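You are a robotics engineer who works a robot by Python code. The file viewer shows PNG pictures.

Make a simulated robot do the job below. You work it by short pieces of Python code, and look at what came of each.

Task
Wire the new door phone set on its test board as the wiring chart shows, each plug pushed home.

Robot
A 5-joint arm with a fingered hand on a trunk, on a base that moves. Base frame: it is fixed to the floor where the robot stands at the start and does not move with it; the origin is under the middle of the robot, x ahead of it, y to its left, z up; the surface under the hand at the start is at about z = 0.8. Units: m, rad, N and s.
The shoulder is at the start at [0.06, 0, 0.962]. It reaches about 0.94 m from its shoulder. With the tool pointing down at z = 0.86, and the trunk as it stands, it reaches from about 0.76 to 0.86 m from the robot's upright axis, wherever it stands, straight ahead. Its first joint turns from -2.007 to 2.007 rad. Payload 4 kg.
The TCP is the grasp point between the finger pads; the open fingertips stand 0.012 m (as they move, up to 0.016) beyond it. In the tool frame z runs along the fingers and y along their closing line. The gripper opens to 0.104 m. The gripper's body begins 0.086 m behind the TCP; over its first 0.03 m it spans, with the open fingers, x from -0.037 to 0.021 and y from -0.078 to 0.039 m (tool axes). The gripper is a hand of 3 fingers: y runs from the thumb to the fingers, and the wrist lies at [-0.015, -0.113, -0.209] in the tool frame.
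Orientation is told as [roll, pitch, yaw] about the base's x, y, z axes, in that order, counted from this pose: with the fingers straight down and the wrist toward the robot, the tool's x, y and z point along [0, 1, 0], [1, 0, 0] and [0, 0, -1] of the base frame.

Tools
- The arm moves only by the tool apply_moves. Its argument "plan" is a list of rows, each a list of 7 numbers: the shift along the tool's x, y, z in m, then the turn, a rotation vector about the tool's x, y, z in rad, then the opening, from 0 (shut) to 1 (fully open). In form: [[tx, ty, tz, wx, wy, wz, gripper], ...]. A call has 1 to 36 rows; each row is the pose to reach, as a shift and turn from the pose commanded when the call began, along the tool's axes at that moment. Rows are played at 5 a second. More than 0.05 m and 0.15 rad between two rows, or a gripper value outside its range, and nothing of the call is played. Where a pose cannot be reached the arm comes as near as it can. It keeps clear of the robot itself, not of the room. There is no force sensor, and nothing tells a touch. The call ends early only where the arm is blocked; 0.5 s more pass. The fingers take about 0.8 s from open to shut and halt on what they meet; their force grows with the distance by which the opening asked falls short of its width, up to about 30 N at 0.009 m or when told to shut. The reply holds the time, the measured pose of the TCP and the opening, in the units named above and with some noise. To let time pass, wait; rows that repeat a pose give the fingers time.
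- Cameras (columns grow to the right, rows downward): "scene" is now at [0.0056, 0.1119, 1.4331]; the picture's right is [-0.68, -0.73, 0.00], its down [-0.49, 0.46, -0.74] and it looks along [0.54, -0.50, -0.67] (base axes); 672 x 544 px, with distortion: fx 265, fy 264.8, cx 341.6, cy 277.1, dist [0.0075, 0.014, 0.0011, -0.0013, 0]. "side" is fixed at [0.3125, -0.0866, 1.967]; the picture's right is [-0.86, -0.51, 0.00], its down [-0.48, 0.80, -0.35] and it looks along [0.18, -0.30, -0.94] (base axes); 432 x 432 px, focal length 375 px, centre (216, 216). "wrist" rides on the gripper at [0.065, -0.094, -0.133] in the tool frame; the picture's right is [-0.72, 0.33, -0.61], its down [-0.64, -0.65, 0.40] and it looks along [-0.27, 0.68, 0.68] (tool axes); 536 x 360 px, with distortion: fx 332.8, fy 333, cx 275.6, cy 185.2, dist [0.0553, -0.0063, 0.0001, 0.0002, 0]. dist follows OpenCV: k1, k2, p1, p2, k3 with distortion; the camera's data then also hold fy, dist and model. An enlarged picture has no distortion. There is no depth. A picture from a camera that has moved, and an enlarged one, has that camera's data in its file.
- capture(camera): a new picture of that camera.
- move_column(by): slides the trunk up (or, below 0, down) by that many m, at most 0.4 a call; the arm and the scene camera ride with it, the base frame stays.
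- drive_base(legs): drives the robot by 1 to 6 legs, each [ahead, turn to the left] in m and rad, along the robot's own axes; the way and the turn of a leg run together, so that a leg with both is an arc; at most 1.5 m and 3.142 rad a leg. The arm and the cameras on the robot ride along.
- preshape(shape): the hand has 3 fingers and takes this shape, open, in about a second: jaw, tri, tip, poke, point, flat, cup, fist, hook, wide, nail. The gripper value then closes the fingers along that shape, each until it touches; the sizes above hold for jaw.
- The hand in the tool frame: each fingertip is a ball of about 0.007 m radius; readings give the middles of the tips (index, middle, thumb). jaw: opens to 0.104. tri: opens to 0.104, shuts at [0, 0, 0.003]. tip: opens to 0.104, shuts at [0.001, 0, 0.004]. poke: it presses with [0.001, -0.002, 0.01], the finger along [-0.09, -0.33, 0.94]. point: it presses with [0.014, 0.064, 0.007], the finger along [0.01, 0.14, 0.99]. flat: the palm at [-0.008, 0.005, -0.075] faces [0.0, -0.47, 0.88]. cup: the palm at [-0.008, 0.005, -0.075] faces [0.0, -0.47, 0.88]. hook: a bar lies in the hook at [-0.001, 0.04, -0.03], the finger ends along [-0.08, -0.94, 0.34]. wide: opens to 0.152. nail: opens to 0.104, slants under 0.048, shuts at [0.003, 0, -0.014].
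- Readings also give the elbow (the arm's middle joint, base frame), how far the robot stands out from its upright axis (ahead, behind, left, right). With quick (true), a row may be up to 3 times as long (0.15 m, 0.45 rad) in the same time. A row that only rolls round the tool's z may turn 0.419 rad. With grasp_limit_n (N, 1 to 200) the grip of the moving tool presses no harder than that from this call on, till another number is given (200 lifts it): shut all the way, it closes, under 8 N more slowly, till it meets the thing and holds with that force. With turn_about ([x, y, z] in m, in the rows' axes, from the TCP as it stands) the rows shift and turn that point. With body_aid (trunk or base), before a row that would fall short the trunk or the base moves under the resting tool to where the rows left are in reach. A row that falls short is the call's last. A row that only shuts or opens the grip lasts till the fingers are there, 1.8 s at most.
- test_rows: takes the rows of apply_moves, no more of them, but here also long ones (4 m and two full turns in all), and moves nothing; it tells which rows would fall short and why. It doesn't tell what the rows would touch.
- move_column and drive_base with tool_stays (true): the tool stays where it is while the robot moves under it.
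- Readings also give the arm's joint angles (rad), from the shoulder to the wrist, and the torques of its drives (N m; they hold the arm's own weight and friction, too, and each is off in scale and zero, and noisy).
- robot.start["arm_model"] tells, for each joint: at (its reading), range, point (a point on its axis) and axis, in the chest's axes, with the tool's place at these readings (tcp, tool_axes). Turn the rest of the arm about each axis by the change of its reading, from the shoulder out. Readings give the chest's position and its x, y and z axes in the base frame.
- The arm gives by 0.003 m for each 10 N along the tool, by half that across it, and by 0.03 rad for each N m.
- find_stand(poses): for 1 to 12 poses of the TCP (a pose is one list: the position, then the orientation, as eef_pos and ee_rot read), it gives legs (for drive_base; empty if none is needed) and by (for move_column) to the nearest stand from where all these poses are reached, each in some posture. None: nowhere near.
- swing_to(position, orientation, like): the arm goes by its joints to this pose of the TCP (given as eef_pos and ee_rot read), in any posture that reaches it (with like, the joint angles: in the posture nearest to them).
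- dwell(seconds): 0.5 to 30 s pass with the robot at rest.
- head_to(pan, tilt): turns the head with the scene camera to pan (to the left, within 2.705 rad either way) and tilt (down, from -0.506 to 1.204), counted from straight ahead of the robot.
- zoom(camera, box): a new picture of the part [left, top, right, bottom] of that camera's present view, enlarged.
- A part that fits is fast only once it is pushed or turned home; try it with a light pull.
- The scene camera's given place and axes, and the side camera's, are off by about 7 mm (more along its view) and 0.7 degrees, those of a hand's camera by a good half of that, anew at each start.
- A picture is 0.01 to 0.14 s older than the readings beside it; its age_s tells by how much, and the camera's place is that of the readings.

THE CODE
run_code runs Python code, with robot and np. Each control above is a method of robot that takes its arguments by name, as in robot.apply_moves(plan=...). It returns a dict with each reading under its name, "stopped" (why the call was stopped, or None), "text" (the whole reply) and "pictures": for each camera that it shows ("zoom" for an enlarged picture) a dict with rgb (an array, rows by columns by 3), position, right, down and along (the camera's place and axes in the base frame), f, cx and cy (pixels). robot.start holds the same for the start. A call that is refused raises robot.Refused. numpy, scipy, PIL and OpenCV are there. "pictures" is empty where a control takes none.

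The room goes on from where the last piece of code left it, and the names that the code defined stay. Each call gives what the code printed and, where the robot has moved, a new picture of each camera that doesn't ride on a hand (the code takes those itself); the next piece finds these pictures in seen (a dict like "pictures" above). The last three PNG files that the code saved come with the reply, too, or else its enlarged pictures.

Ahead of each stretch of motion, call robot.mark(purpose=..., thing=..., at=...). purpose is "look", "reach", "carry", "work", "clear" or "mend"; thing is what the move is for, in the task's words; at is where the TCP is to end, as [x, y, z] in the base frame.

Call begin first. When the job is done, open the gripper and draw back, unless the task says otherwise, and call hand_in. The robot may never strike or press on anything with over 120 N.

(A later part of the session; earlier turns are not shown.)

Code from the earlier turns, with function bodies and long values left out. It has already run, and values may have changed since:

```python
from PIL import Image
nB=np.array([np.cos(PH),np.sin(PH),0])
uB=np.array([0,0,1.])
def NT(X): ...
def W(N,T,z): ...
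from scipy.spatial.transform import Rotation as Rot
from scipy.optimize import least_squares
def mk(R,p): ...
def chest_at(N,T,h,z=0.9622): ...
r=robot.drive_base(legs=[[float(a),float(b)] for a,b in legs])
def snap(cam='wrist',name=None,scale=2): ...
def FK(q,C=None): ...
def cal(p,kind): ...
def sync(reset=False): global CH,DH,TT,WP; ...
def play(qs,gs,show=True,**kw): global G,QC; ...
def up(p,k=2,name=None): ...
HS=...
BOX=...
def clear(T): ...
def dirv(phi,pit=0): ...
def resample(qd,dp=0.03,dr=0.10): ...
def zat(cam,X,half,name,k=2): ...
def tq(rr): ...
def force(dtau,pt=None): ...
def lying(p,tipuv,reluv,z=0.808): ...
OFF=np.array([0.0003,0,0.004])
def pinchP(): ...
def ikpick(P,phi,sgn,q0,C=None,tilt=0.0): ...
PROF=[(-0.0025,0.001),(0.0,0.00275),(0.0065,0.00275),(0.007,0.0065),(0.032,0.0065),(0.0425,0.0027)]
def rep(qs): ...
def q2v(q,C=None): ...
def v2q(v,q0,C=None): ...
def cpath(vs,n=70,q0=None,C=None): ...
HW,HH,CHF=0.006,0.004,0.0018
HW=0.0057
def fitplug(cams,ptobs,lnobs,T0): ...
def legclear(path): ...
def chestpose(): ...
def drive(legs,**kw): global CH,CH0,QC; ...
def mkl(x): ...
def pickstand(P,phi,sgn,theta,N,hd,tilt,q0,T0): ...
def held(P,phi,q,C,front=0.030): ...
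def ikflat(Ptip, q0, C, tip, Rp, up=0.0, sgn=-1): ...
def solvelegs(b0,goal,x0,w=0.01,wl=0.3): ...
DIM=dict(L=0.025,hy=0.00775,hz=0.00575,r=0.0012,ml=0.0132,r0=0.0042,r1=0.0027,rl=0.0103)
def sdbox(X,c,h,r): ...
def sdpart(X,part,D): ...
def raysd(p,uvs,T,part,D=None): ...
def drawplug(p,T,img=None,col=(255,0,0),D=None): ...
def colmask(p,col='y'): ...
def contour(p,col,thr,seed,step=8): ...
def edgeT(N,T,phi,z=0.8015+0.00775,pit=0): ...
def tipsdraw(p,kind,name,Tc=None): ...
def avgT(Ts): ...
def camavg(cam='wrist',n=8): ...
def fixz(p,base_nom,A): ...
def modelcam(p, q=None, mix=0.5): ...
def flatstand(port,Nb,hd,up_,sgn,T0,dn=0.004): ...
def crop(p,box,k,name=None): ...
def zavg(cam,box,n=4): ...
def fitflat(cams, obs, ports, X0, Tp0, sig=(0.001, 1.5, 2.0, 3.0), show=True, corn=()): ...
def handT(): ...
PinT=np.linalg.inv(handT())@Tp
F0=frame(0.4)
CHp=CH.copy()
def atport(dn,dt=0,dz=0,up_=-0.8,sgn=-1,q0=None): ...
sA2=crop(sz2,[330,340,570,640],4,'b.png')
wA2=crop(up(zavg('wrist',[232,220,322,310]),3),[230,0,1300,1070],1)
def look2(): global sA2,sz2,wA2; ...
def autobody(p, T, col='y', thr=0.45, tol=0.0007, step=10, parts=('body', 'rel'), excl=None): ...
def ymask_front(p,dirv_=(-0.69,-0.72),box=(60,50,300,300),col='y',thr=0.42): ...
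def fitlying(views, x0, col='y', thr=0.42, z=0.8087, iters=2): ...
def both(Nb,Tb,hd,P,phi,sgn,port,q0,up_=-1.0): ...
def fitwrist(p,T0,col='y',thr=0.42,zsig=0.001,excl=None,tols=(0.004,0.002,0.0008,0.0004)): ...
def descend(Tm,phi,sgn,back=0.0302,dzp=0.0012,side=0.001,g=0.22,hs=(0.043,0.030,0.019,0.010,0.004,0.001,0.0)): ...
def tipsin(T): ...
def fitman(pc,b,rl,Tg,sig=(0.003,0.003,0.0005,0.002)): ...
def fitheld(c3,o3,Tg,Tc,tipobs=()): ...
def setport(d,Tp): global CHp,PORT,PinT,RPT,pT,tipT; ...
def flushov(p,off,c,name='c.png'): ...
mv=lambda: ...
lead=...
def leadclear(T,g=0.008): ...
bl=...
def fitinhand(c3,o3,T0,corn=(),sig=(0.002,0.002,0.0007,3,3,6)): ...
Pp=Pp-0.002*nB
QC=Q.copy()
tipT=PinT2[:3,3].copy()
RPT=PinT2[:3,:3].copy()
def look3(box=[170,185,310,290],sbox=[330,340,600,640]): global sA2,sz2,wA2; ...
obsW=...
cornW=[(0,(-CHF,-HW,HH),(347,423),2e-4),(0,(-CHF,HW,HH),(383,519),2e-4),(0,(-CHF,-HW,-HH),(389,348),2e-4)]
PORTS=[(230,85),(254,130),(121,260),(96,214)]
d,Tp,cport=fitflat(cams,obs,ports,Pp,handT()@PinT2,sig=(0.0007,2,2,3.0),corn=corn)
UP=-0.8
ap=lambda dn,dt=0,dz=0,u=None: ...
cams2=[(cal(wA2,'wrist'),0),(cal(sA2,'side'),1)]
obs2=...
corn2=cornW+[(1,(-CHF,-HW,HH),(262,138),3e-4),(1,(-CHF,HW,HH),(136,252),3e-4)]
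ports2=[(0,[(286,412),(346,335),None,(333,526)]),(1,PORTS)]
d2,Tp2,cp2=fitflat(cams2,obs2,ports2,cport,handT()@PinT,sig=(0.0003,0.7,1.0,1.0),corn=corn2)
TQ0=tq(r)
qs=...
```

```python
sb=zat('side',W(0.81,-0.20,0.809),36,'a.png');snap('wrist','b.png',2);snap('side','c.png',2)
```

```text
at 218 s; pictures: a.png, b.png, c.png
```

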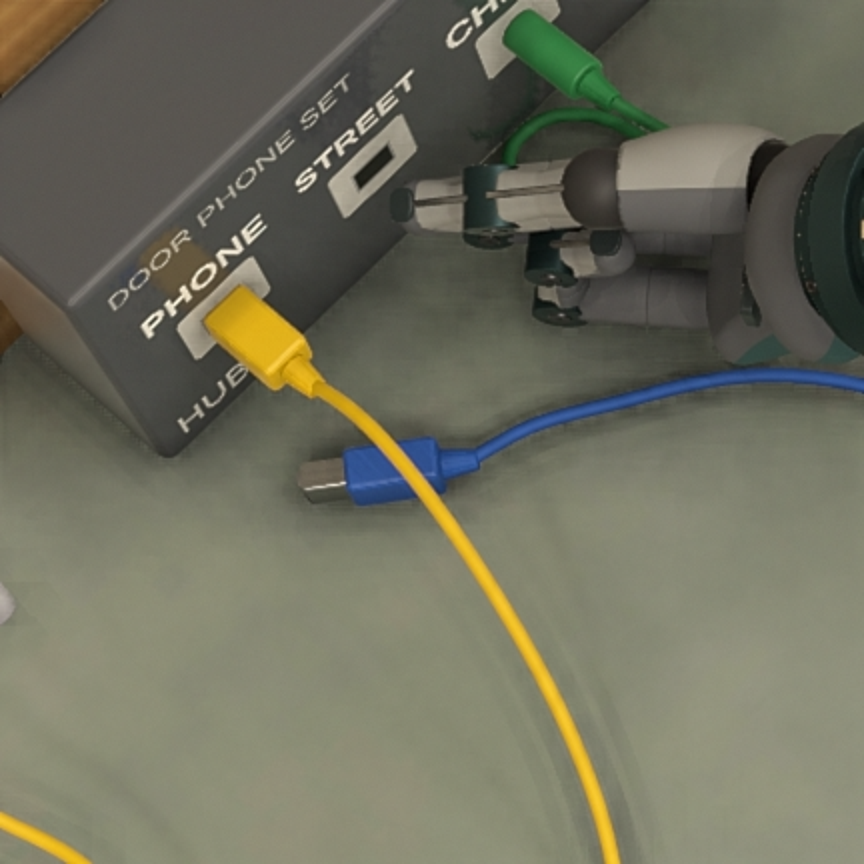

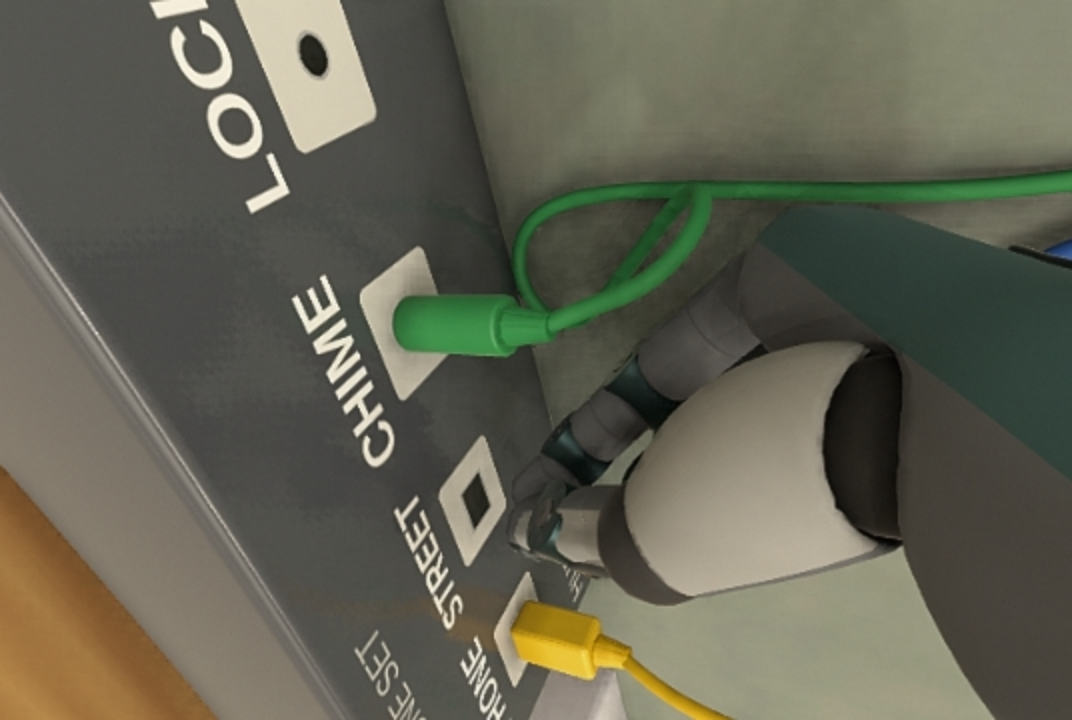

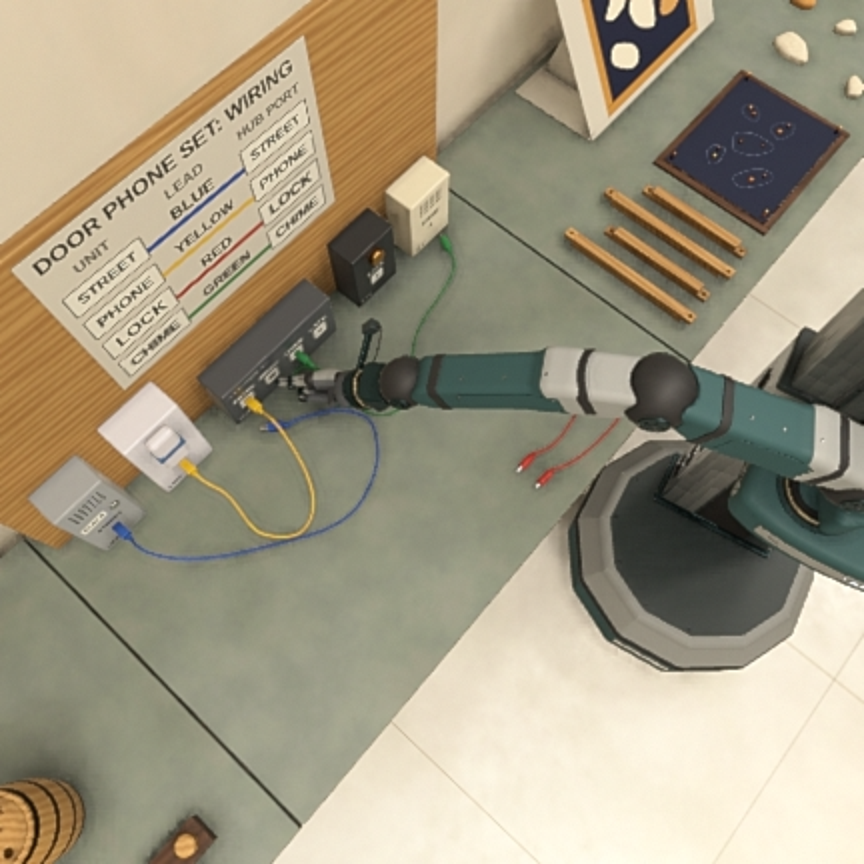

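```python
sv=cal(sb,'side');a,ph=lying(sv,(298,484),(478,460),0.8087)
TB,cs=fitlying([sv],[a[0],a[1],ph/1000],col='b',thr=0.2);Image.fromarray(drawplug(cs[0],TB)).save('a.png')
v=NT(TB[:3,0]);phB=np.degrees(np.arctan2(v[1],v[0]));PB=TB[:3,3]-dirv(phB)*0.0302+uB*0.0017;print(NT(PB))
TILT=np.radians(-2.8)
for th in (55,58,61):
    Tb,qp,t_,e,C=pickstand(PB,phB,1,th,0.085,85,TILT,np.array([1.3,0.9,1.3,0.0,1.3]),-0.4)
    tip,Rp=held(PB,phB,qp,C);Rp=Rp@Rot.from_rotvec([-np.pi/2,0,0]).as_matrix();tip=tip+[0,-0.001,0]
    print('th',th,'pick T',round(Tb,3),qp.round(2),clear(FK(qp,C)),leadclear(FK(qp,C)),'wrist z',(FK(qp,C)@np.r_[HS[13,:3],1])[2].round(3))
    Pt=Pp+0.004*nB
    def f(x): return [ikflat(Pt,np.array([1.2,1.1,0.9,0.2]),chest_at(0.085,x[0],100),tip,Rp,-0.8,1)[1][2]]
    s=least_squares(f,[-0.65],diff_step=1e-3);C2=chest_at(0.085,s.x[0],100);q,err,e=ikflat(Pt,np.array([1.2,1.1,0.9,0.2]),C2,tip,Rp,-0.8,1)
    print('    T',s.x.round(3),q.round(2),err.round(1),round(e,4),clear(FK(q,C2))[:2],'leg',round(legclear(np.array([[0.085,s.x[0]]])),3))
```

```text
tip [ 0.8255 -0.1661  0.8087] rel [ 0.7938 -0.204   0.8087] phi 50.1 len 0.0495
tip [ 0.8248 -0.1664] phi 50.7 off [] rms 0.62 [47]
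[ 0.8056 -0.1898  0.8104]
th 55 pick T -0.38 [ 1.36  0.79  1.7  -0.48  1.13] (np.float64(0.0002), 1, np.float64(0.0358), 0) (np.float64(-0.0066), (np.int64(15), np.int64(37))) wrist z 0.914
    T [-0.728] [1.22 1.11 0.91 0.21 3.  ] [-3.1 -3.2 -0. ] 0.0 (np.float64(0.0069), 5) leg 0.032
th 58 pick T -0.393 [ 1.34  0.81  1.71 -0.54  1.17] (np.float64(0.0002), 1, np.float64(0.0359), 0) (np.float64(-0.0058), (np.int64(15), np.int64(37))) wrist z 0.905
    T [-0.676] [1.27 1.01 1.09 0.13 3.  ] [-3.2 -2.9  0. ] 0.0 (np.float64(0.007), 5) leg 0.03
th 61 pick T -0.406 [ 1.32  0.83  1.71 -0.6   1.21] (np.float64(0.0002), 1, np.float64(0.0359), 0) (np.float64(-0.0049), (np.int64(15), np.int64(37))) wrist z 0.895
    T [-0.628] [1.32 0.94 1.22 0.06 3.  ] [-3.4 -2.5  0. ] 0.0 (np.float64(0.0072), 5) leg 0.036
at 218 s; pictures: a.png
```

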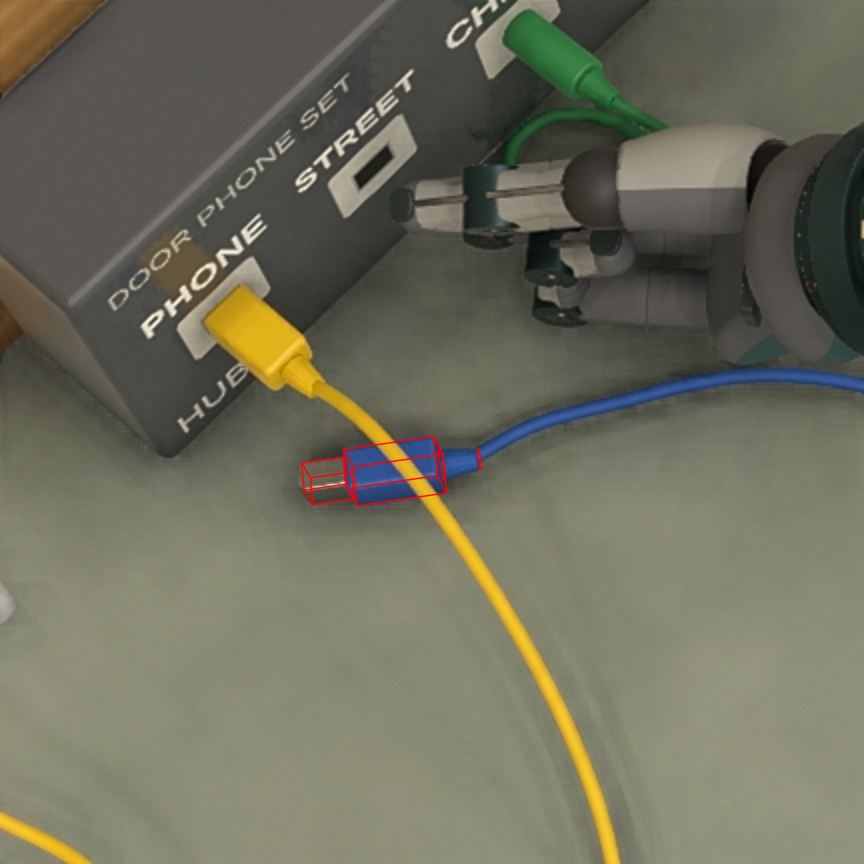

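```python
import inspect
print(OFF,tipT,RPT,TILT,UP,DIM,PROF)
sp=robot.capture(camera='side')['pictures']['side']
z1=zat('side',PB,60,'a.png')
WP_=snap(); Image.fromarray(WP_['rgb']).resize((1072,720),Image.LANCZOS).save('b.png')
```

```text
[0.0003 0.     0.004 ] [ 0.0182 -0.0012  0.0284] [[ 0.6138 -0.7892  0.0192]
 [-0.0313 -0.0487 -0.9983]
 [ 0.7888  0.6122 -0.0546]] -0.048869219055841226 -0.8 {'L': 0.0257, 'hy': 0.0072, 'hz': 0.0063, 'r': 0.0017, 'ml': 0.0132, 'r0': 0.0044, 'r1': 0.0029, 'rl': 0.0103} [(-0.0025, 0.001), (0.0, 0.00275), (0.0065, 0.00275), (0.007, 0.0065), (0.032, 0.0065), (0.0425, 0.0027)]
at 218 s; pictures: a.png, b.png
```

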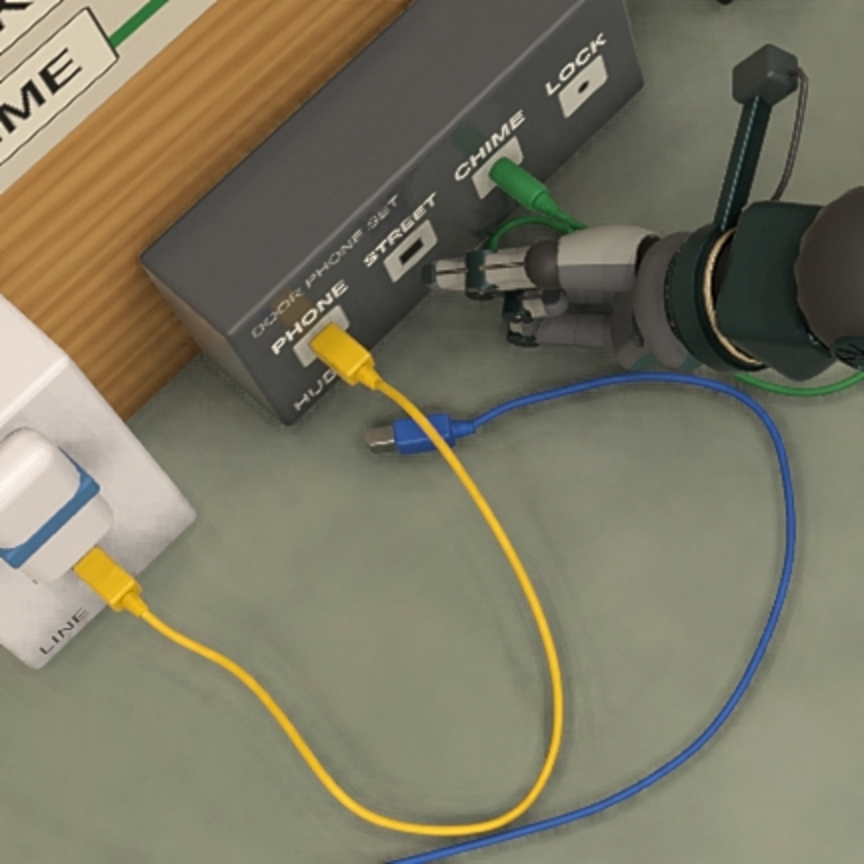

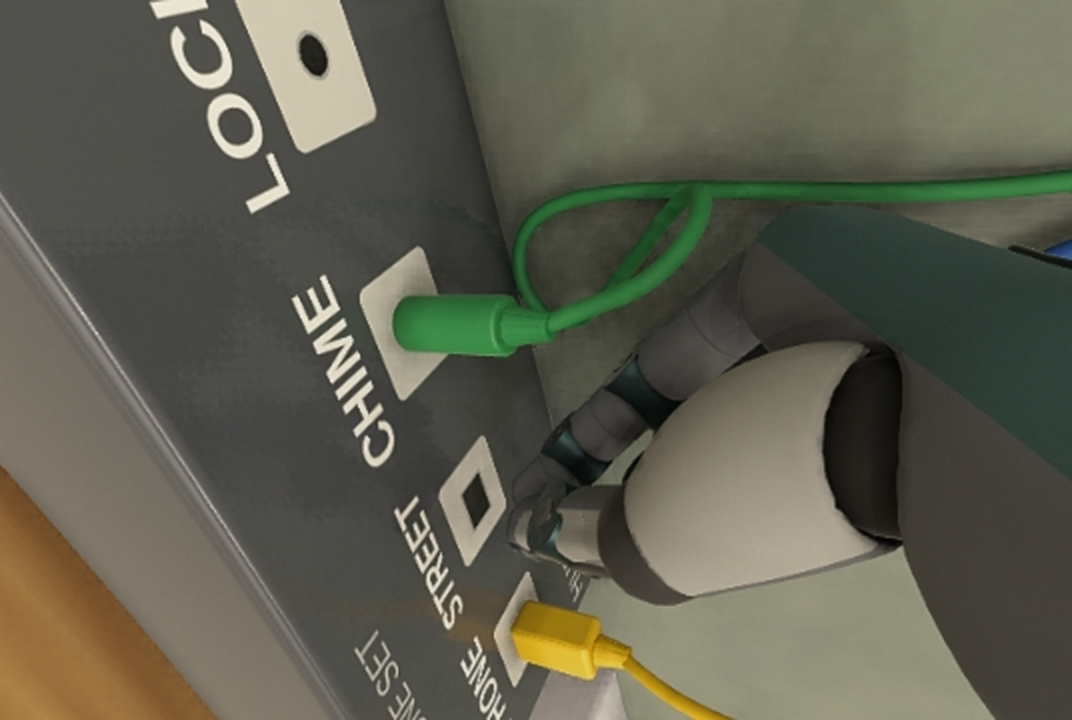

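```python
print(HS.round(3)); print(np.array([NT(x) for x in lead]).round(3)); print(BOX)
for th in (55,58,61,64):
    Tb,q,t_,e,C=pickstand(PB,phB,1,th,0.085,85,TILT,np.array([1.34,0.81,1.71,-0.54,1.17]),-0.39)
    print(th,round(Tb,3),q.round(2),clear(FK(q,C)),leadclear(FK(q,C)))
```

```text
[[ 0.001  0.012  0.004  0.008]
 [ 0.001 -0.012  0.004  0.009]
 [ 0.002  0.021 -0.018  0.011]
 [ 0.003  0.028 -0.038  0.012]
 [ 0.008  0.027 -0.08   0.014]
 [-0.014  0.027 -0.08   0.014]
 [-0.012  0.028 -0.036  0.011]
 [-0.01   0.005 -0.03   0.009]
 [ 0.004 -0.03  -0.045  0.018]
 [-0.005 -0.035 -0.08   0.024]
 [-0.008  0.    -0.11   0.03 ]
 [-0.012 -0.04  -0.125  0.036]
 [-0.015 -0.079 -0.165  0.045]
 [-0.015 -0.113 -0.209  0.052]
 [ 0.069 -0.103 -0.142  0.024]]
[[ 0.856 -0.182  0.852]
 [ 0.837 -0.182  0.852]
 [ 0.822 -0.184  0.852]
 [ 0.813 -0.185  0.85 ]
 [ 0.802 -0.185  0.845]
 [ 0.787 -0.183  0.837]
 [ 0.772 -0.18   0.828]
 [ 0.755 -0.176  0.818]
 [ 0.73  -0.168  0.808]]
[(0.857, 1, 0.05, 0.135, 0.8, 0.98), (0.857, 1, -0.09, 0.01, 0.8, 0.99), (0.838, 1, -0.068, -0.015, 0.875, 0.975), (0.859, 1, -0.385, -0.148, 0.8, 0.912), (0.861, 1, -0.535, -0.445, 0.8, 0.945), (0.848, 1, -0.505, -0.475, 0.885, 0.915), (0.862, 1, -0.68, -0.58, 0.8, 0.945), (0.915, 1, -0.76, 0.2, 0.8, 1.45)]
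55 -0.38 [ 1.36  0.79  1.7  -0.48  1.13] (np.float64(0.0002), 1, np.float64(0.0358), 0) (np.float64(-0.0066), (np.int64(15), np.int64(37)))
58 -0.393 [ 1.34  0.81  1.71 -0.54  1.17] (np.float64(0.0002), 1, np.float64(0.0359), 0) (np.float64(-0.0058), (np.int64(15), np.int64(37)))
61 -0.406 [ 1.32  0.83  1.71 -0.6   1.21] (np.float64(0.0002), 1, np.float64(0.0359), 0) (np.float64(-0.0049), (np.int64(15), np.int64(37)))
64 -0.417 [ 1.31  0.85  1.71 -0.66  1.25] (np.float64(0.0002), 1, np.float64(0.0359), 0) (np.float64(-0.0039), (np.int64(15), np.int64(37)))
at 218 s; pictures: none, as the robot has not moved
```

```python
THB=63
Tb,qp,t_,e,Cp=pickstand(PB,phB,1,THB,0.085,85,TILT,np.array([1.34,0.81,1.71,-0.54,1.17]),-0.39)
Pre=PB-dirv(phB)*0.045+uB*0.045
qpre,thp,e=ikpick(Pre,phB,1,qp,Cp,TILT);print(Tb,qpre.round(3),thp,clear(FK(qpre,Cp)),leadclear(FK(qpre,Cp)))
b0=chestpose();print(b0,np.degrees(b0[2]))
L,path=solvelegs(b0,np.array([0.085,Tb,np.radians(85)]),[[0.15,-0.15],[0.15,-0.15]])
for b in path[::4]:
    T=FK(qpre,chest_at(b[0],b[1],np.degrees(b[2])));print(NT(T[:3,3]).round(3),clear(T),leadclear(T)[0])
v0=q2v(QC);zt=FK(QC)[:3,2];ve=q2v(qpre);print(NT(v0[:3]),v0[3:],NT(ve[:3]),ve[3:])
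v1=v0.copy();v1[:3]+=-0.025*zt+0.008*uB
v2=v0.copy();v2[:3]+=-0.065*zt+0.038*uB;v2[3:]=v0[3:]+(ve[3:]-v0[3:])*0.2
qs=resample(cpath([v1,v2,ve]),0.035,0.115);rep(qs);print([leadclear(FK(q))[0] for q in qs])
```

```text
-0.41333698947280023 [ 1.356  0.639  1.831 -0.463  1.139] 55.51499164690214 (np.float64(0.0452), 1, np.float64(0.0643), 0) (np.float64(0.0307), (np.int64(1), np.int64(32)))
[ 0.0941 -0.7184  1.7778] 101.8631771614438
legs [[0.153, -0.207], [0.153, -0.087]] end [ 0.085 -0.413  1.484] N range 0.078 0.092 legclear 0.023 head [ 85.  101.1]
[ 0.703 -0.339  0.857] (np.float64(0.0452), 1, np.float64(0.1305), 3) 0.1595
[ 0.716 -0.333  0.857] (np.float64(0.0452), 1, np.float64(0.1196), 2) 0.1484
[ 0.729 -0.327  0.857] (np.float64(0.0452), 1, np.float64(0.1077), 2) 0.1381
[ 0.743 -0.323  0.857] (np.float64(0.0452), 1, np.float64(0.0956), 2) 0.1284
[ 0.752 -0.308  0.857] (np.float64(0.0452), 1, np.float64(0.0866), 0) 0.1109
[ 0.759 -0.283  0.857] (np.float64(0.0452), 1, np.float64(0.0804), 0) 0.0854
[ 0.765 -0.258  0.857] (np.float64(0.0452), 1, np.float64(0.0736), 0) 0.0603
[ 0.773 -0.233  0.857] (np.float64(0.0452), 1, np.float64(0.0663), 0) 0.0363
[ 0.84   -0.241   0.8511] [2.2253 2.995 ] [ 0.7013 -0.3373  0.855 ] [2.007  1.1386]
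18 rows; min table 0.0135 min board 0.0237
[[0.823, -0.253, 0.856], [0.792, -0.274, 0.885], [0.767, -0.293, 0.89], [0.741, -0.311, 0.887], [0.72, -0.327, 0.877], [0.705, -0.337, 0.864], [0.7, -0.341, 0.857]]
[np.float64(0.0532), np.float64(0.0659), np.float64(0.0743), np.float64(0.0815), np.float64(0.0892), np.float64(0.0986), np.float64(0.1083), np.float64(0.1174), np.float64(0.1247), np.float64(0.131), np.float64(0.1373), np.float64(0.143), np.float64(0.1479), np.float64(0.152), np.float64(0.1555), np.float64(0.1585), np.float64(0.1609), np.float64(0.1628)]
at 218 s; pictures: none, as the robot has not moved
```

```python
Tb,qp,t_,e,Cp=pickstand(PB,phB,1,THB,0.076,85,TILT,qp,-0.41)
qpre,thp,e=ikpick(Pre,phB,1,qp,Cp,TILT);ve=q2v(qpre);v2[3:]=v0[3:]+(ve[3:]-v0[3:])*0.2
qs=resample(cpath([v1,v2,ve]),0.035,0.115)
L,path=solvelegs(b0,np.array([0.076,Tb,np.radians(85)]),[[0.30,-0.29]])
robot.mark(purpose='mend',thing='blue plug for hub STREET, fallen on the table',at=[float(x) for x in PB])
play(qs,[0.08,0.16]+[0.22]*(len(qs)-2),grasp_limit_n=10)
drive(L)
print(chestpose(),NT(pinchP()))
WP_=snap(); Image.fromarray(WP_['rgb']).resize((1072,720),Image.LANCZOS).save('b.png')
```

```text
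legs [[0.305, -0.294]] end [ 0.076 -0.415  1.483] N range 0.072 0.09 legclear 0.025 head [ 85.  100.7]
t 221.9 stopped None NT [ 0.7077 -0.3368  0.8555] w 0.0224 tips [[-0.0003, 0.0173, 0.0042], [-0.0082, -0.0045, -0.0484], [0.0002, -0.019, 0.0031]] q [ 1.356  0.66   1.794 -0.447  1.138] tq [ -0.72 -16.91  -4.53  -0.93  -0.2 ] chest z 0.9616 
 q err [ 0.0003  0.0013 -0.0008  0.0005 -0.0017]
t 224.0 stopped None NT [ 0.7731 -0.2249  0.8563] w 0.0224 tips [[-0.0003, 0.0173, 0.0042], [-0.0082, -0.0045, -0.0484], [0.0002, -0.019, 0.0031]] q [ 1.356  0.66   1.792 -0.447  1.14 ] tq [ -0.83 -16.15  -4.78  -0.94  -0.15] chest z 0.962 base [ 0.0738 -0.4128] 85.1 q-QC [ 0.0003  0.0013 -0.0028  0.0005  0.0003]
([[0.002, 0.0026, -0.001], [0.0014, 0.0003, -0.001]], array([0.0017, 0.0017, 0.0019]))
[ 0.0736 -0.4159  1.4874] [ 0.7754 -0.2211  0.8543]
at 224 s; pictures: scene, side, b.png
```

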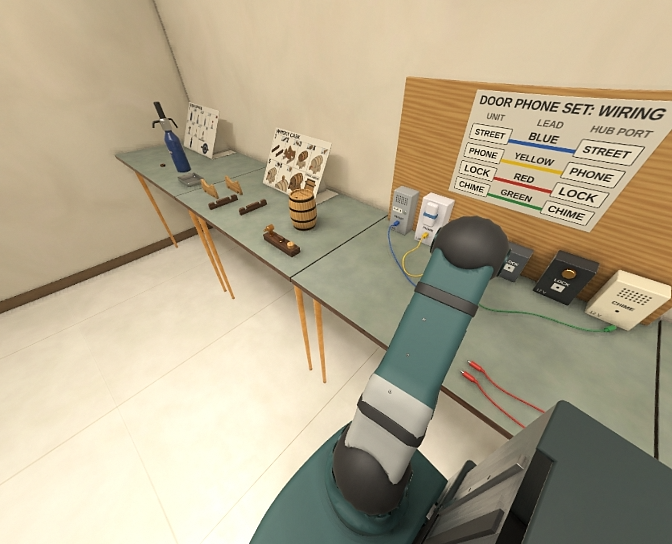

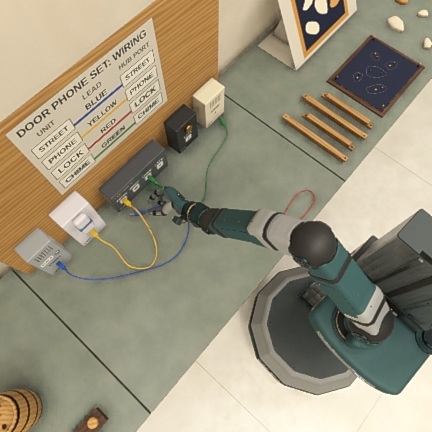

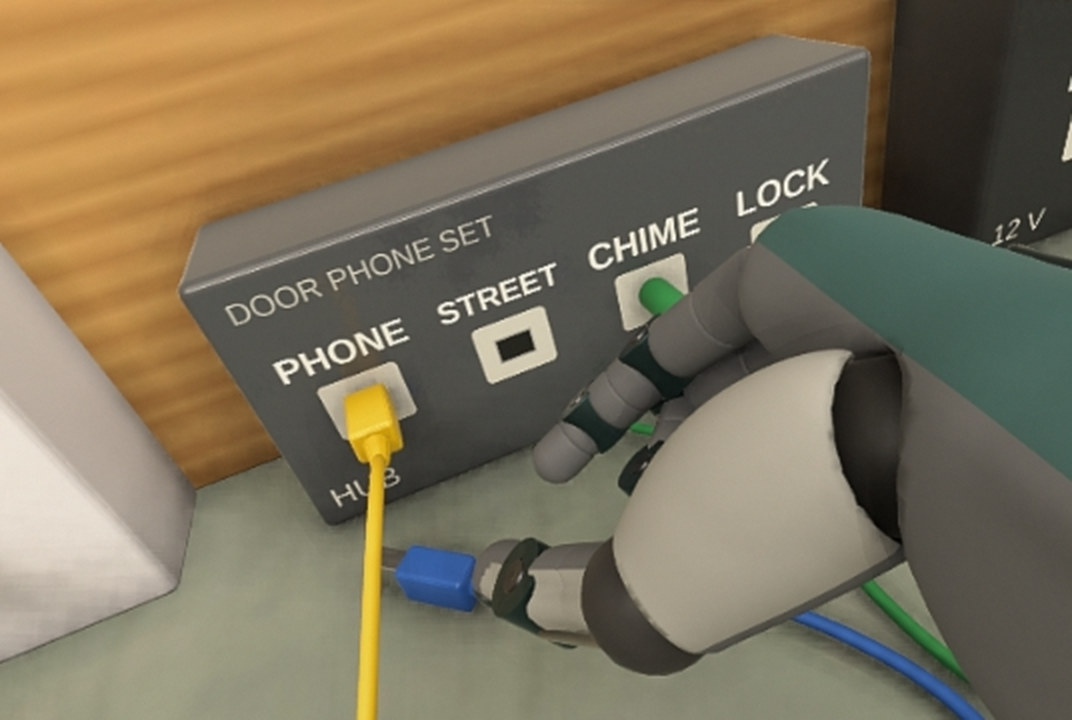

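```python
print(sync(),sync())
wz=up(zavg('wrist',[170,250,280,324]),2,None)
Tm,ph,Tc=fitwrist(wz,TB,'b',0.2)
print(NT(TB[:3,3]),phB,NT(Tc[:3,3]))
sz=zat('side',PB,36,'b.png')
```

```text
([[0.002, 0.0026, -0.001], [0.0014, 0.0003, -0.001]], array([0.0017, 0.0017, 0.0019])) ([[0.002, 0.0026, -0.001], [0.0014, 0.0003, -0.001]], array([0.0017, 0.0017, 0.0019]))
tip (model frame) [ 0.8239 -0.1668  0.8089] phi 50.0 rms 0.21 118
[ 0.8248 -0.1664  0.8087] 50.74090862538325 [ 0.824  -0.1657  0.8089]
at 224 s; pictures: a.png, b.png
```

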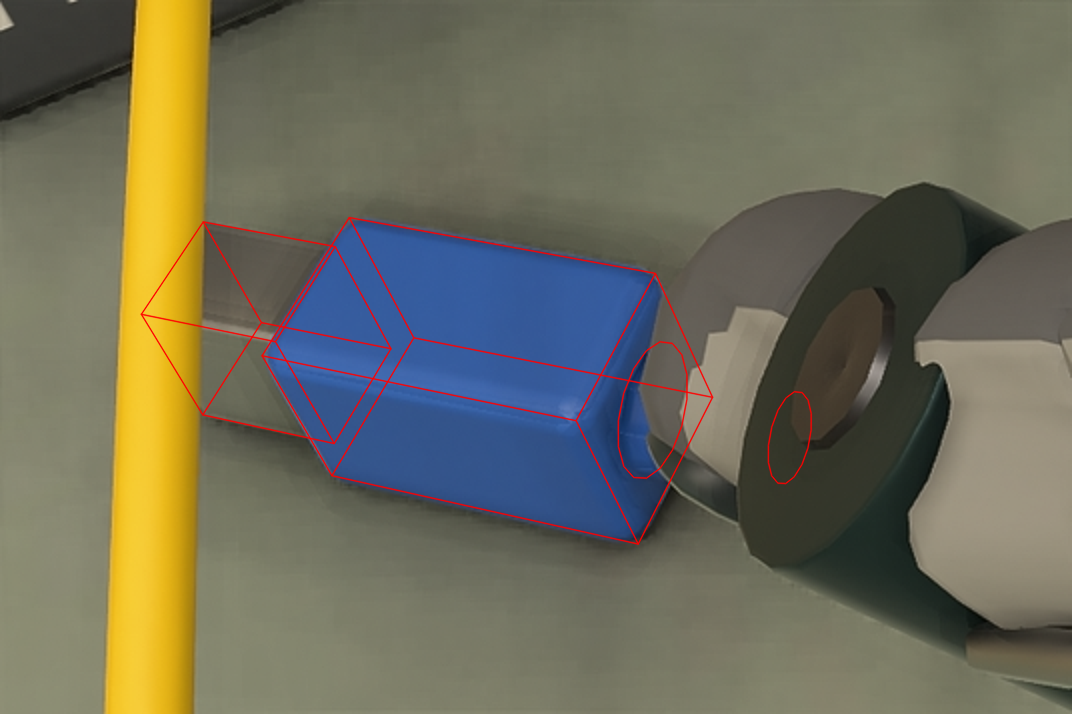

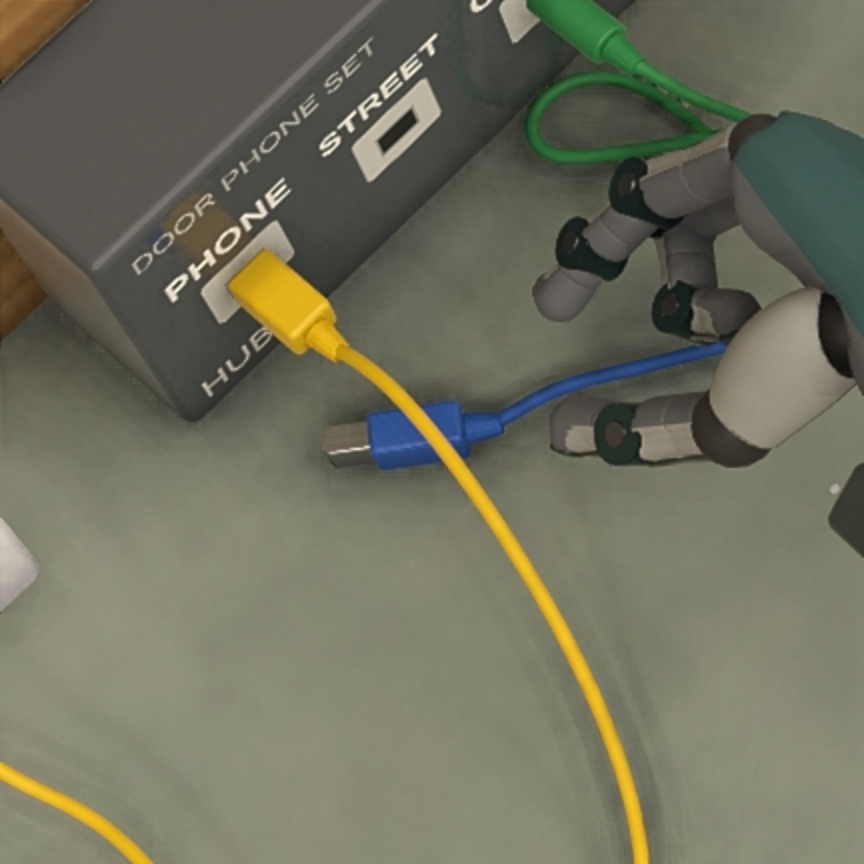

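```python
phB=50.3;P=Tm[:3,3]-dirv(phB)*0.0302+uB*0.0012-np.cross(uB,dirv(phB))*0.001
qs=[];q=QC
for bk,h in [(0.037,0.033),(0.026,0.020),(0.015,0.010),(0.006,0.004),(0.0015,0.001),(0,0)]:
    q,th,e=ikpick(P-dirv(phB)*bk+uB*h,phB,1,q,None,TILT);qs.append(q);assert e<1e-5
print(th,[leadclear(FK(q))[0] for q in qs],clear(FK(q)))
robot.mark(purpose='reach',thing='blue plug for hub STREET',at=[float(x) for x in P])
t0=tq(r);play(qs,0.22);print(sync(),force(tq(r)-t0))
wz=up(zavg('wrist',[190,205,320,292]),2,None)
Tm2,ph2,Tc2=fitwrist(wz,Tc,'b',0.2);tipsin(Tc2)
sz=zat('side',PB,36,'b.png')
```

```text
64.08835764611226 [np.float64(0.0189), np.float64(0.0064), np.float64(0.0035), np.float64(0.0002), np.float64(-0.0027), np.float64(-0.0031)] (np.float64(-0.0001), 1, np.float64(0.0362), 0)
t 225.6 stopped None NT [ 0.8025 -0.1945  0.8127] w 0.0224 tips [[-0.0003, 0.0173, 0.0042], [-0.0082, -0.0045, -0.0484], [0.0002, -0.019, 0.0031]] q [ 1.321  0.864  1.669 -0.635  1.243] tq [ -0.43 -17.42  -4.76  -1.04  -0.19] chest z 0.962 
 q err [ 0.0006  0.001  -0.0005  0.0016 -0.003 ]
([[0.0007, 0.0031, -0.0006], [0.001, 0.0007, 0.0001]], array([-0.0018,  0.0013,  0.0003])) [ 2.4836  1.1106 -1.7972]
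tip (model frame) [ 0.824  -0.1669  0.8081] phi 49.8 rms 0.25 129
tip in plug frame mm (along, up, across) [-30.2   2.4  18.3]
tip in plug frame mm (along, up, across) [-31.4   1.6 -18. ]
at 226 s; pictures: scene, side, a.png, b.png
```

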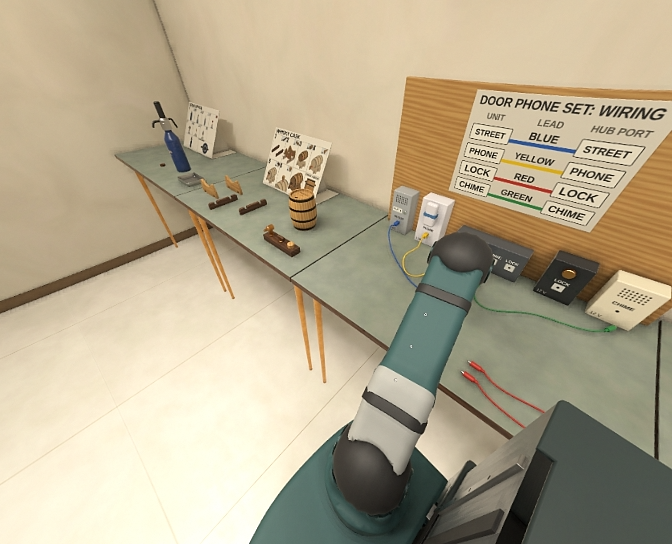

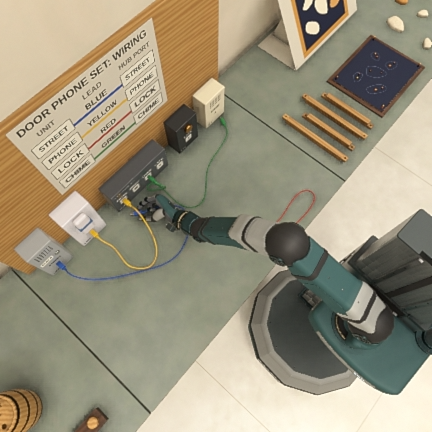

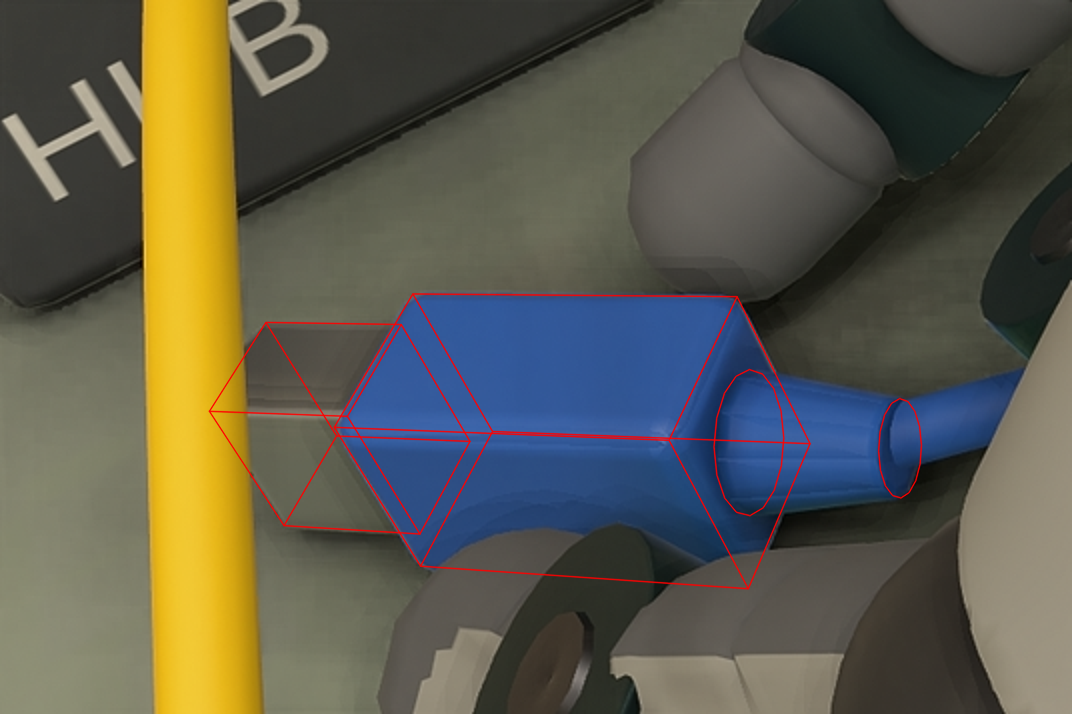

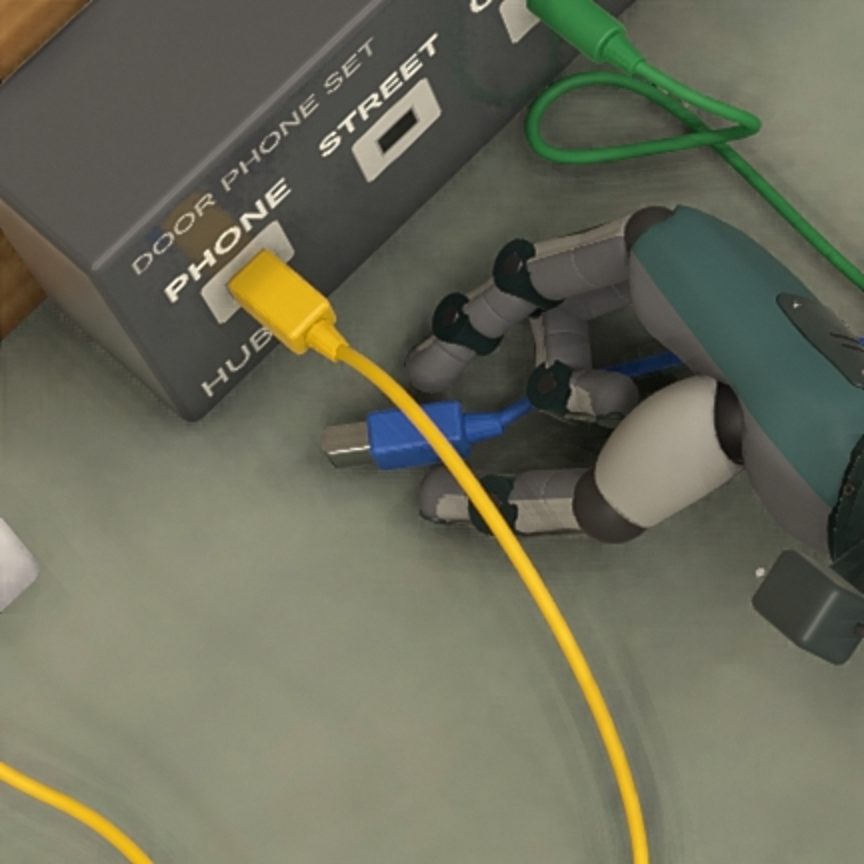

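```python
play([QC]*5,[0.16,0.10,0.04,0,0],grasp_limit_n=10)
qs=[];q=QC
for bk,h in [(0.0,0.002),(0.003,0.006),(0.011,0.013),(0.024,0.022),(0.038,0.032)]:
    q,th,e=ikpick(P-dirv(phB)*bk+uB*h,phB,1,q,None,TILT);qs.append(q);assert e<1e-5
Pup=P-dirv(phB)*0.038+uB*0.032
wz=up(zavg('wrist',[190,205,320,292]),2,'a.png');sync()
Tm3,ph3,Tc3=fitwrist(wz,Tc2,'b',0.2);tipsin(Tc3)
```

```text
t 227.5 stopped None NT [ 0.8026 -0.1946  0.8122] w 0.0137 tips [[0.0012, 0.0104, 0.0027], [-0.0082, -0.0034, -0.0586], [0.0017, -0.0125, 0.0021]] q [ 1.321  0.864  1.669 -0.635  1.243] tq [ -0.48 -17.7   -4.6   -0.93  -0.23] chest z 0.962 
 q err [ 0.0006  0.001  -0.0005  0.0016 -0.003 ]
tip (model frame) [ 0.8235 -0.1653  0.8084] phi 52.2 rms 0.25 108
tip in plug frame mm (along, up, across) [-32.4   3.9  11.2]
tip in plug frame mm (along, up, across) [-32.    3.4 -11.7]
at 228 s; pictures: scene, side, a.png
```

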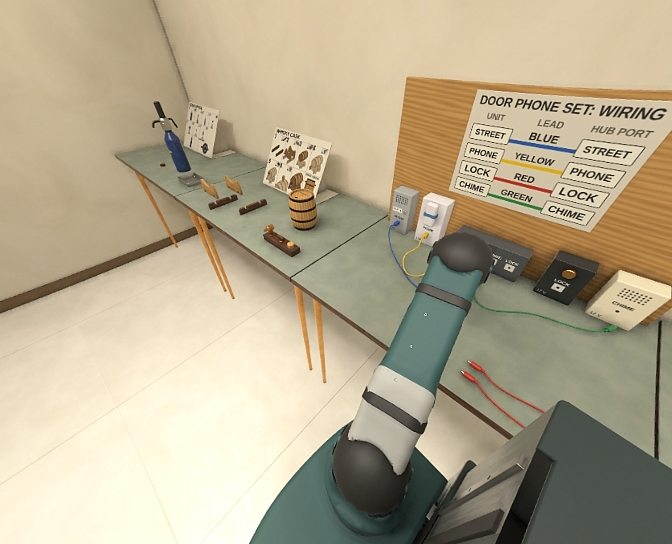

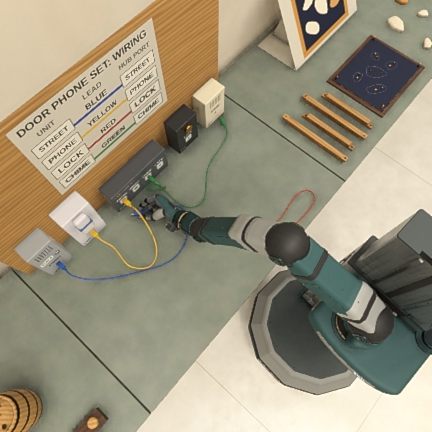

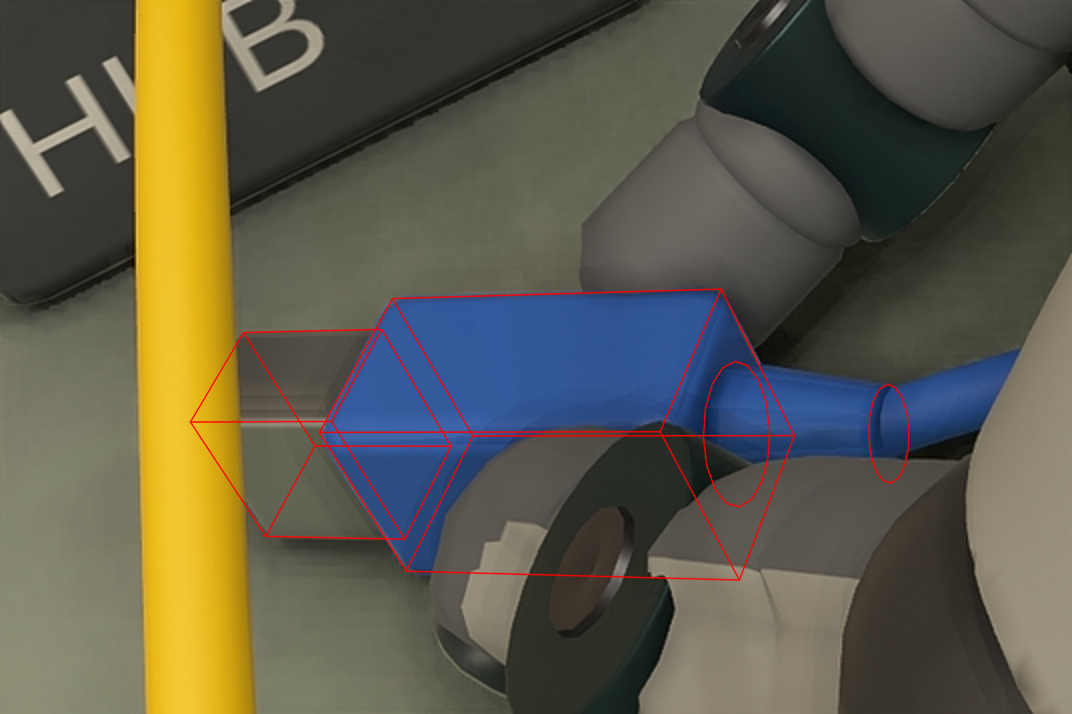

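```python
P=P-uB*0.0017+dirv(phB)*0.001
q1,th,e=ikpick(P,51.2,1,QC,None,TILT);t0=tq(r)
play([QC,QC,q1,q1,q1,q1,q1,q1,q1],[0.18,0.18,0.18,0.18,0.13,0.08,0.02,0,0],grasp_limit_n=10);print(sync(),force(tq(r)-t0))
wz=up(zavg('wrist',[190,205,320,292]),2,'a.png')
Tm3,ph3,Tc3=fitwrist(wz,Tc3,'b',0.2);tipsin(Tc3)
sz=zat('side',PB,36,'b.png')
```

```text
t 230.3 stopped None NT [ 0.8041 -0.1938  0.8097] w 0.0122 tips [[0.0007, 0.011, 0.0042], [-0.0086, -0.0026, -0.0561], [0.0003, -0.012, 0.0037]] q [ 1.321  0.853  1.656 -0.574  1.21 ] tq [ -0.19 -17.11  -4.7   -0.74  -0.26] chest z 0.962 
 q err [ 0.0012 -0.0009  0.0021 -0.002   0.001 ]
([[0.0019, 0.0023, -0.0003], [0.0015, 0.0006, -0.0012]], array([ 0.0013,  0.001 , -0.0011])) [-2.0462 -0.064   1.3777]
tip (model frame) [ 0.8251 -0.1651  0.8079] phi 50.3 rms 0.22 109
tip in plug frame mm (along, up, across) [-30.8   1.4  12.2]
tip in plug frame mm (along, up, across) [-31.7   0.2 -10.8]
at 230 s; pictures: scene, side, a.png, b.png
```

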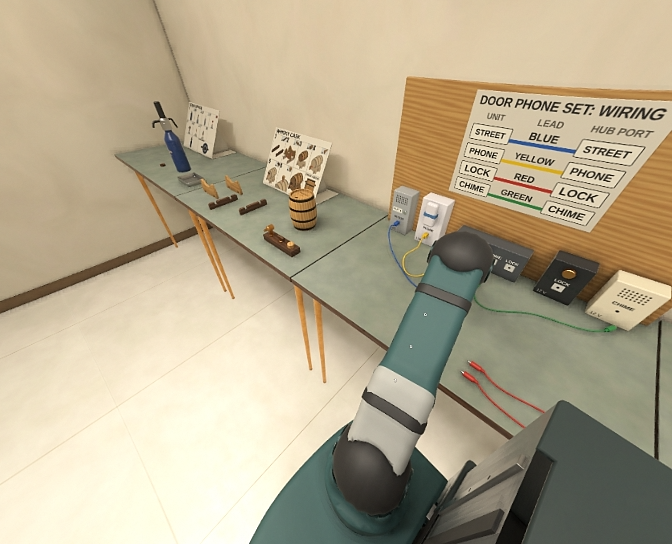

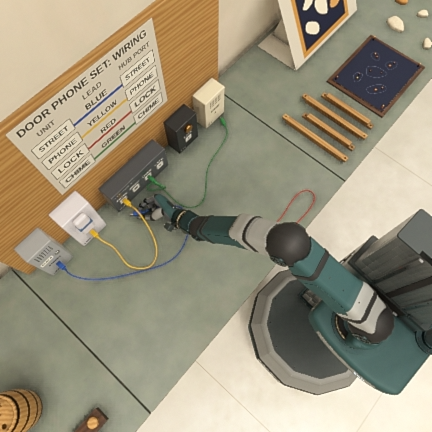

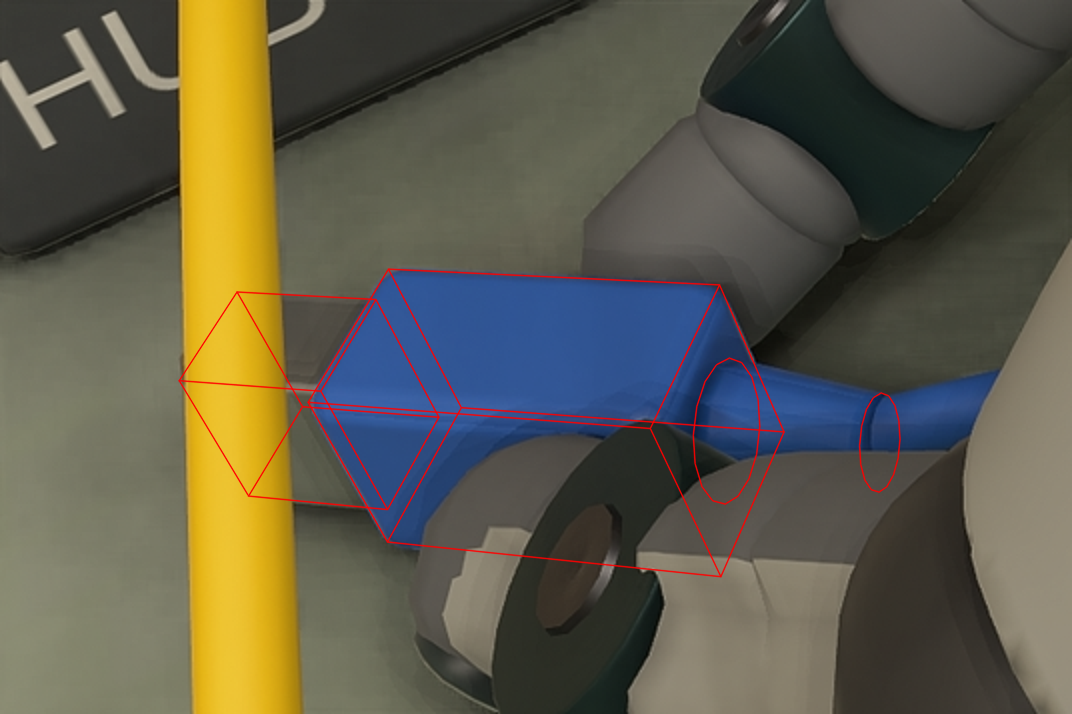

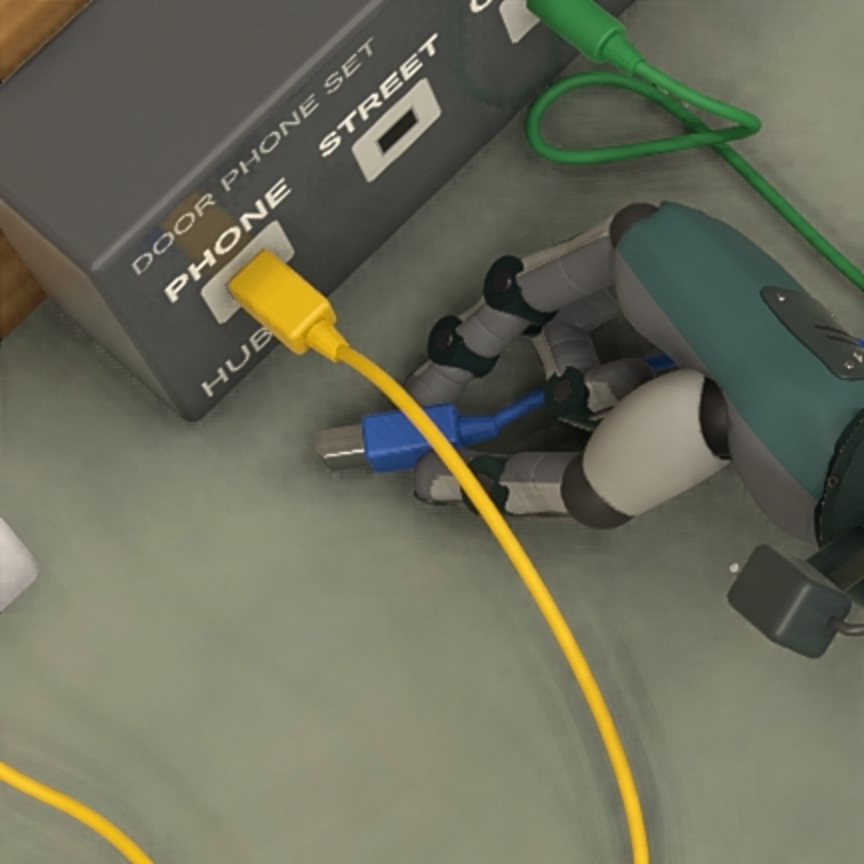

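```python
FLIP=mk(np.diag([1,-1,-1.]),[0,0,0])
PinT=np.linalg.inv(handT())@Tc3@FLIP;tipT=PinT[:3,3].copy();RPT=PinT[:3,:3].copy();pT=RPT[:,0].copy();print(tipT.round(4),RPT.round(3),np.degrees(np.arctan2(pT[2],pT[0])))
for u in (-0.8,-2.5):
    Ti,qi,Ci=flatstand('hS',0.082,100,u,1,-0.63)
# carry posture: 6 cm before the port, 2.5 cm higher, as seen from the insertion stand
qc,err,e=ikflat(Pp-0.075*nB+0.03*uB,qi,Ci,tipT,RPT,-2.5,1);print(qc.round(3),NT(FK(qc)[:3,3]),NT(FK(qc,Ci)[:3,3]))
print(chestpose(),NT(bl[0]) if abs(bl[0][0]-0.822)>0.01 else bl[0])
```

```text
[ 0.015  -0.0008  0.0317] [[ 0.484 -0.874  0.048]
 [ 0.014 -0.047 -0.999]
 [ 0.875  0.484 -0.011]] 61.067159225699875
hS up -0.8 T [-0.63] [1.32 0.96 1.2  0.07 3.  ] [-3.5 -1.8 -0. ] 0.0 (np.float64(0.0066), 5, np.float64(0.0185), 0) leg 0.038
hS up -2.5 T [-0.629] [1.32 0.96 1.18 0.12 3.  ] [-4.2 -0.2 -0. ] 0.0 (np.float64(0.01), 5, np.float64(0.0188), 1) leg 0.038
[ 1.281  0.7    1.56  -0.004  2.995] [ 0.8162 -0.21    0.8804] [ 0.7471 -0.2422  0.8812]
[ 0.0736 -0.4159  1.4874] [ 0.8246 -0.0632  0.852 ]
at 230 s; pictures: none, as the robot has not moved
```

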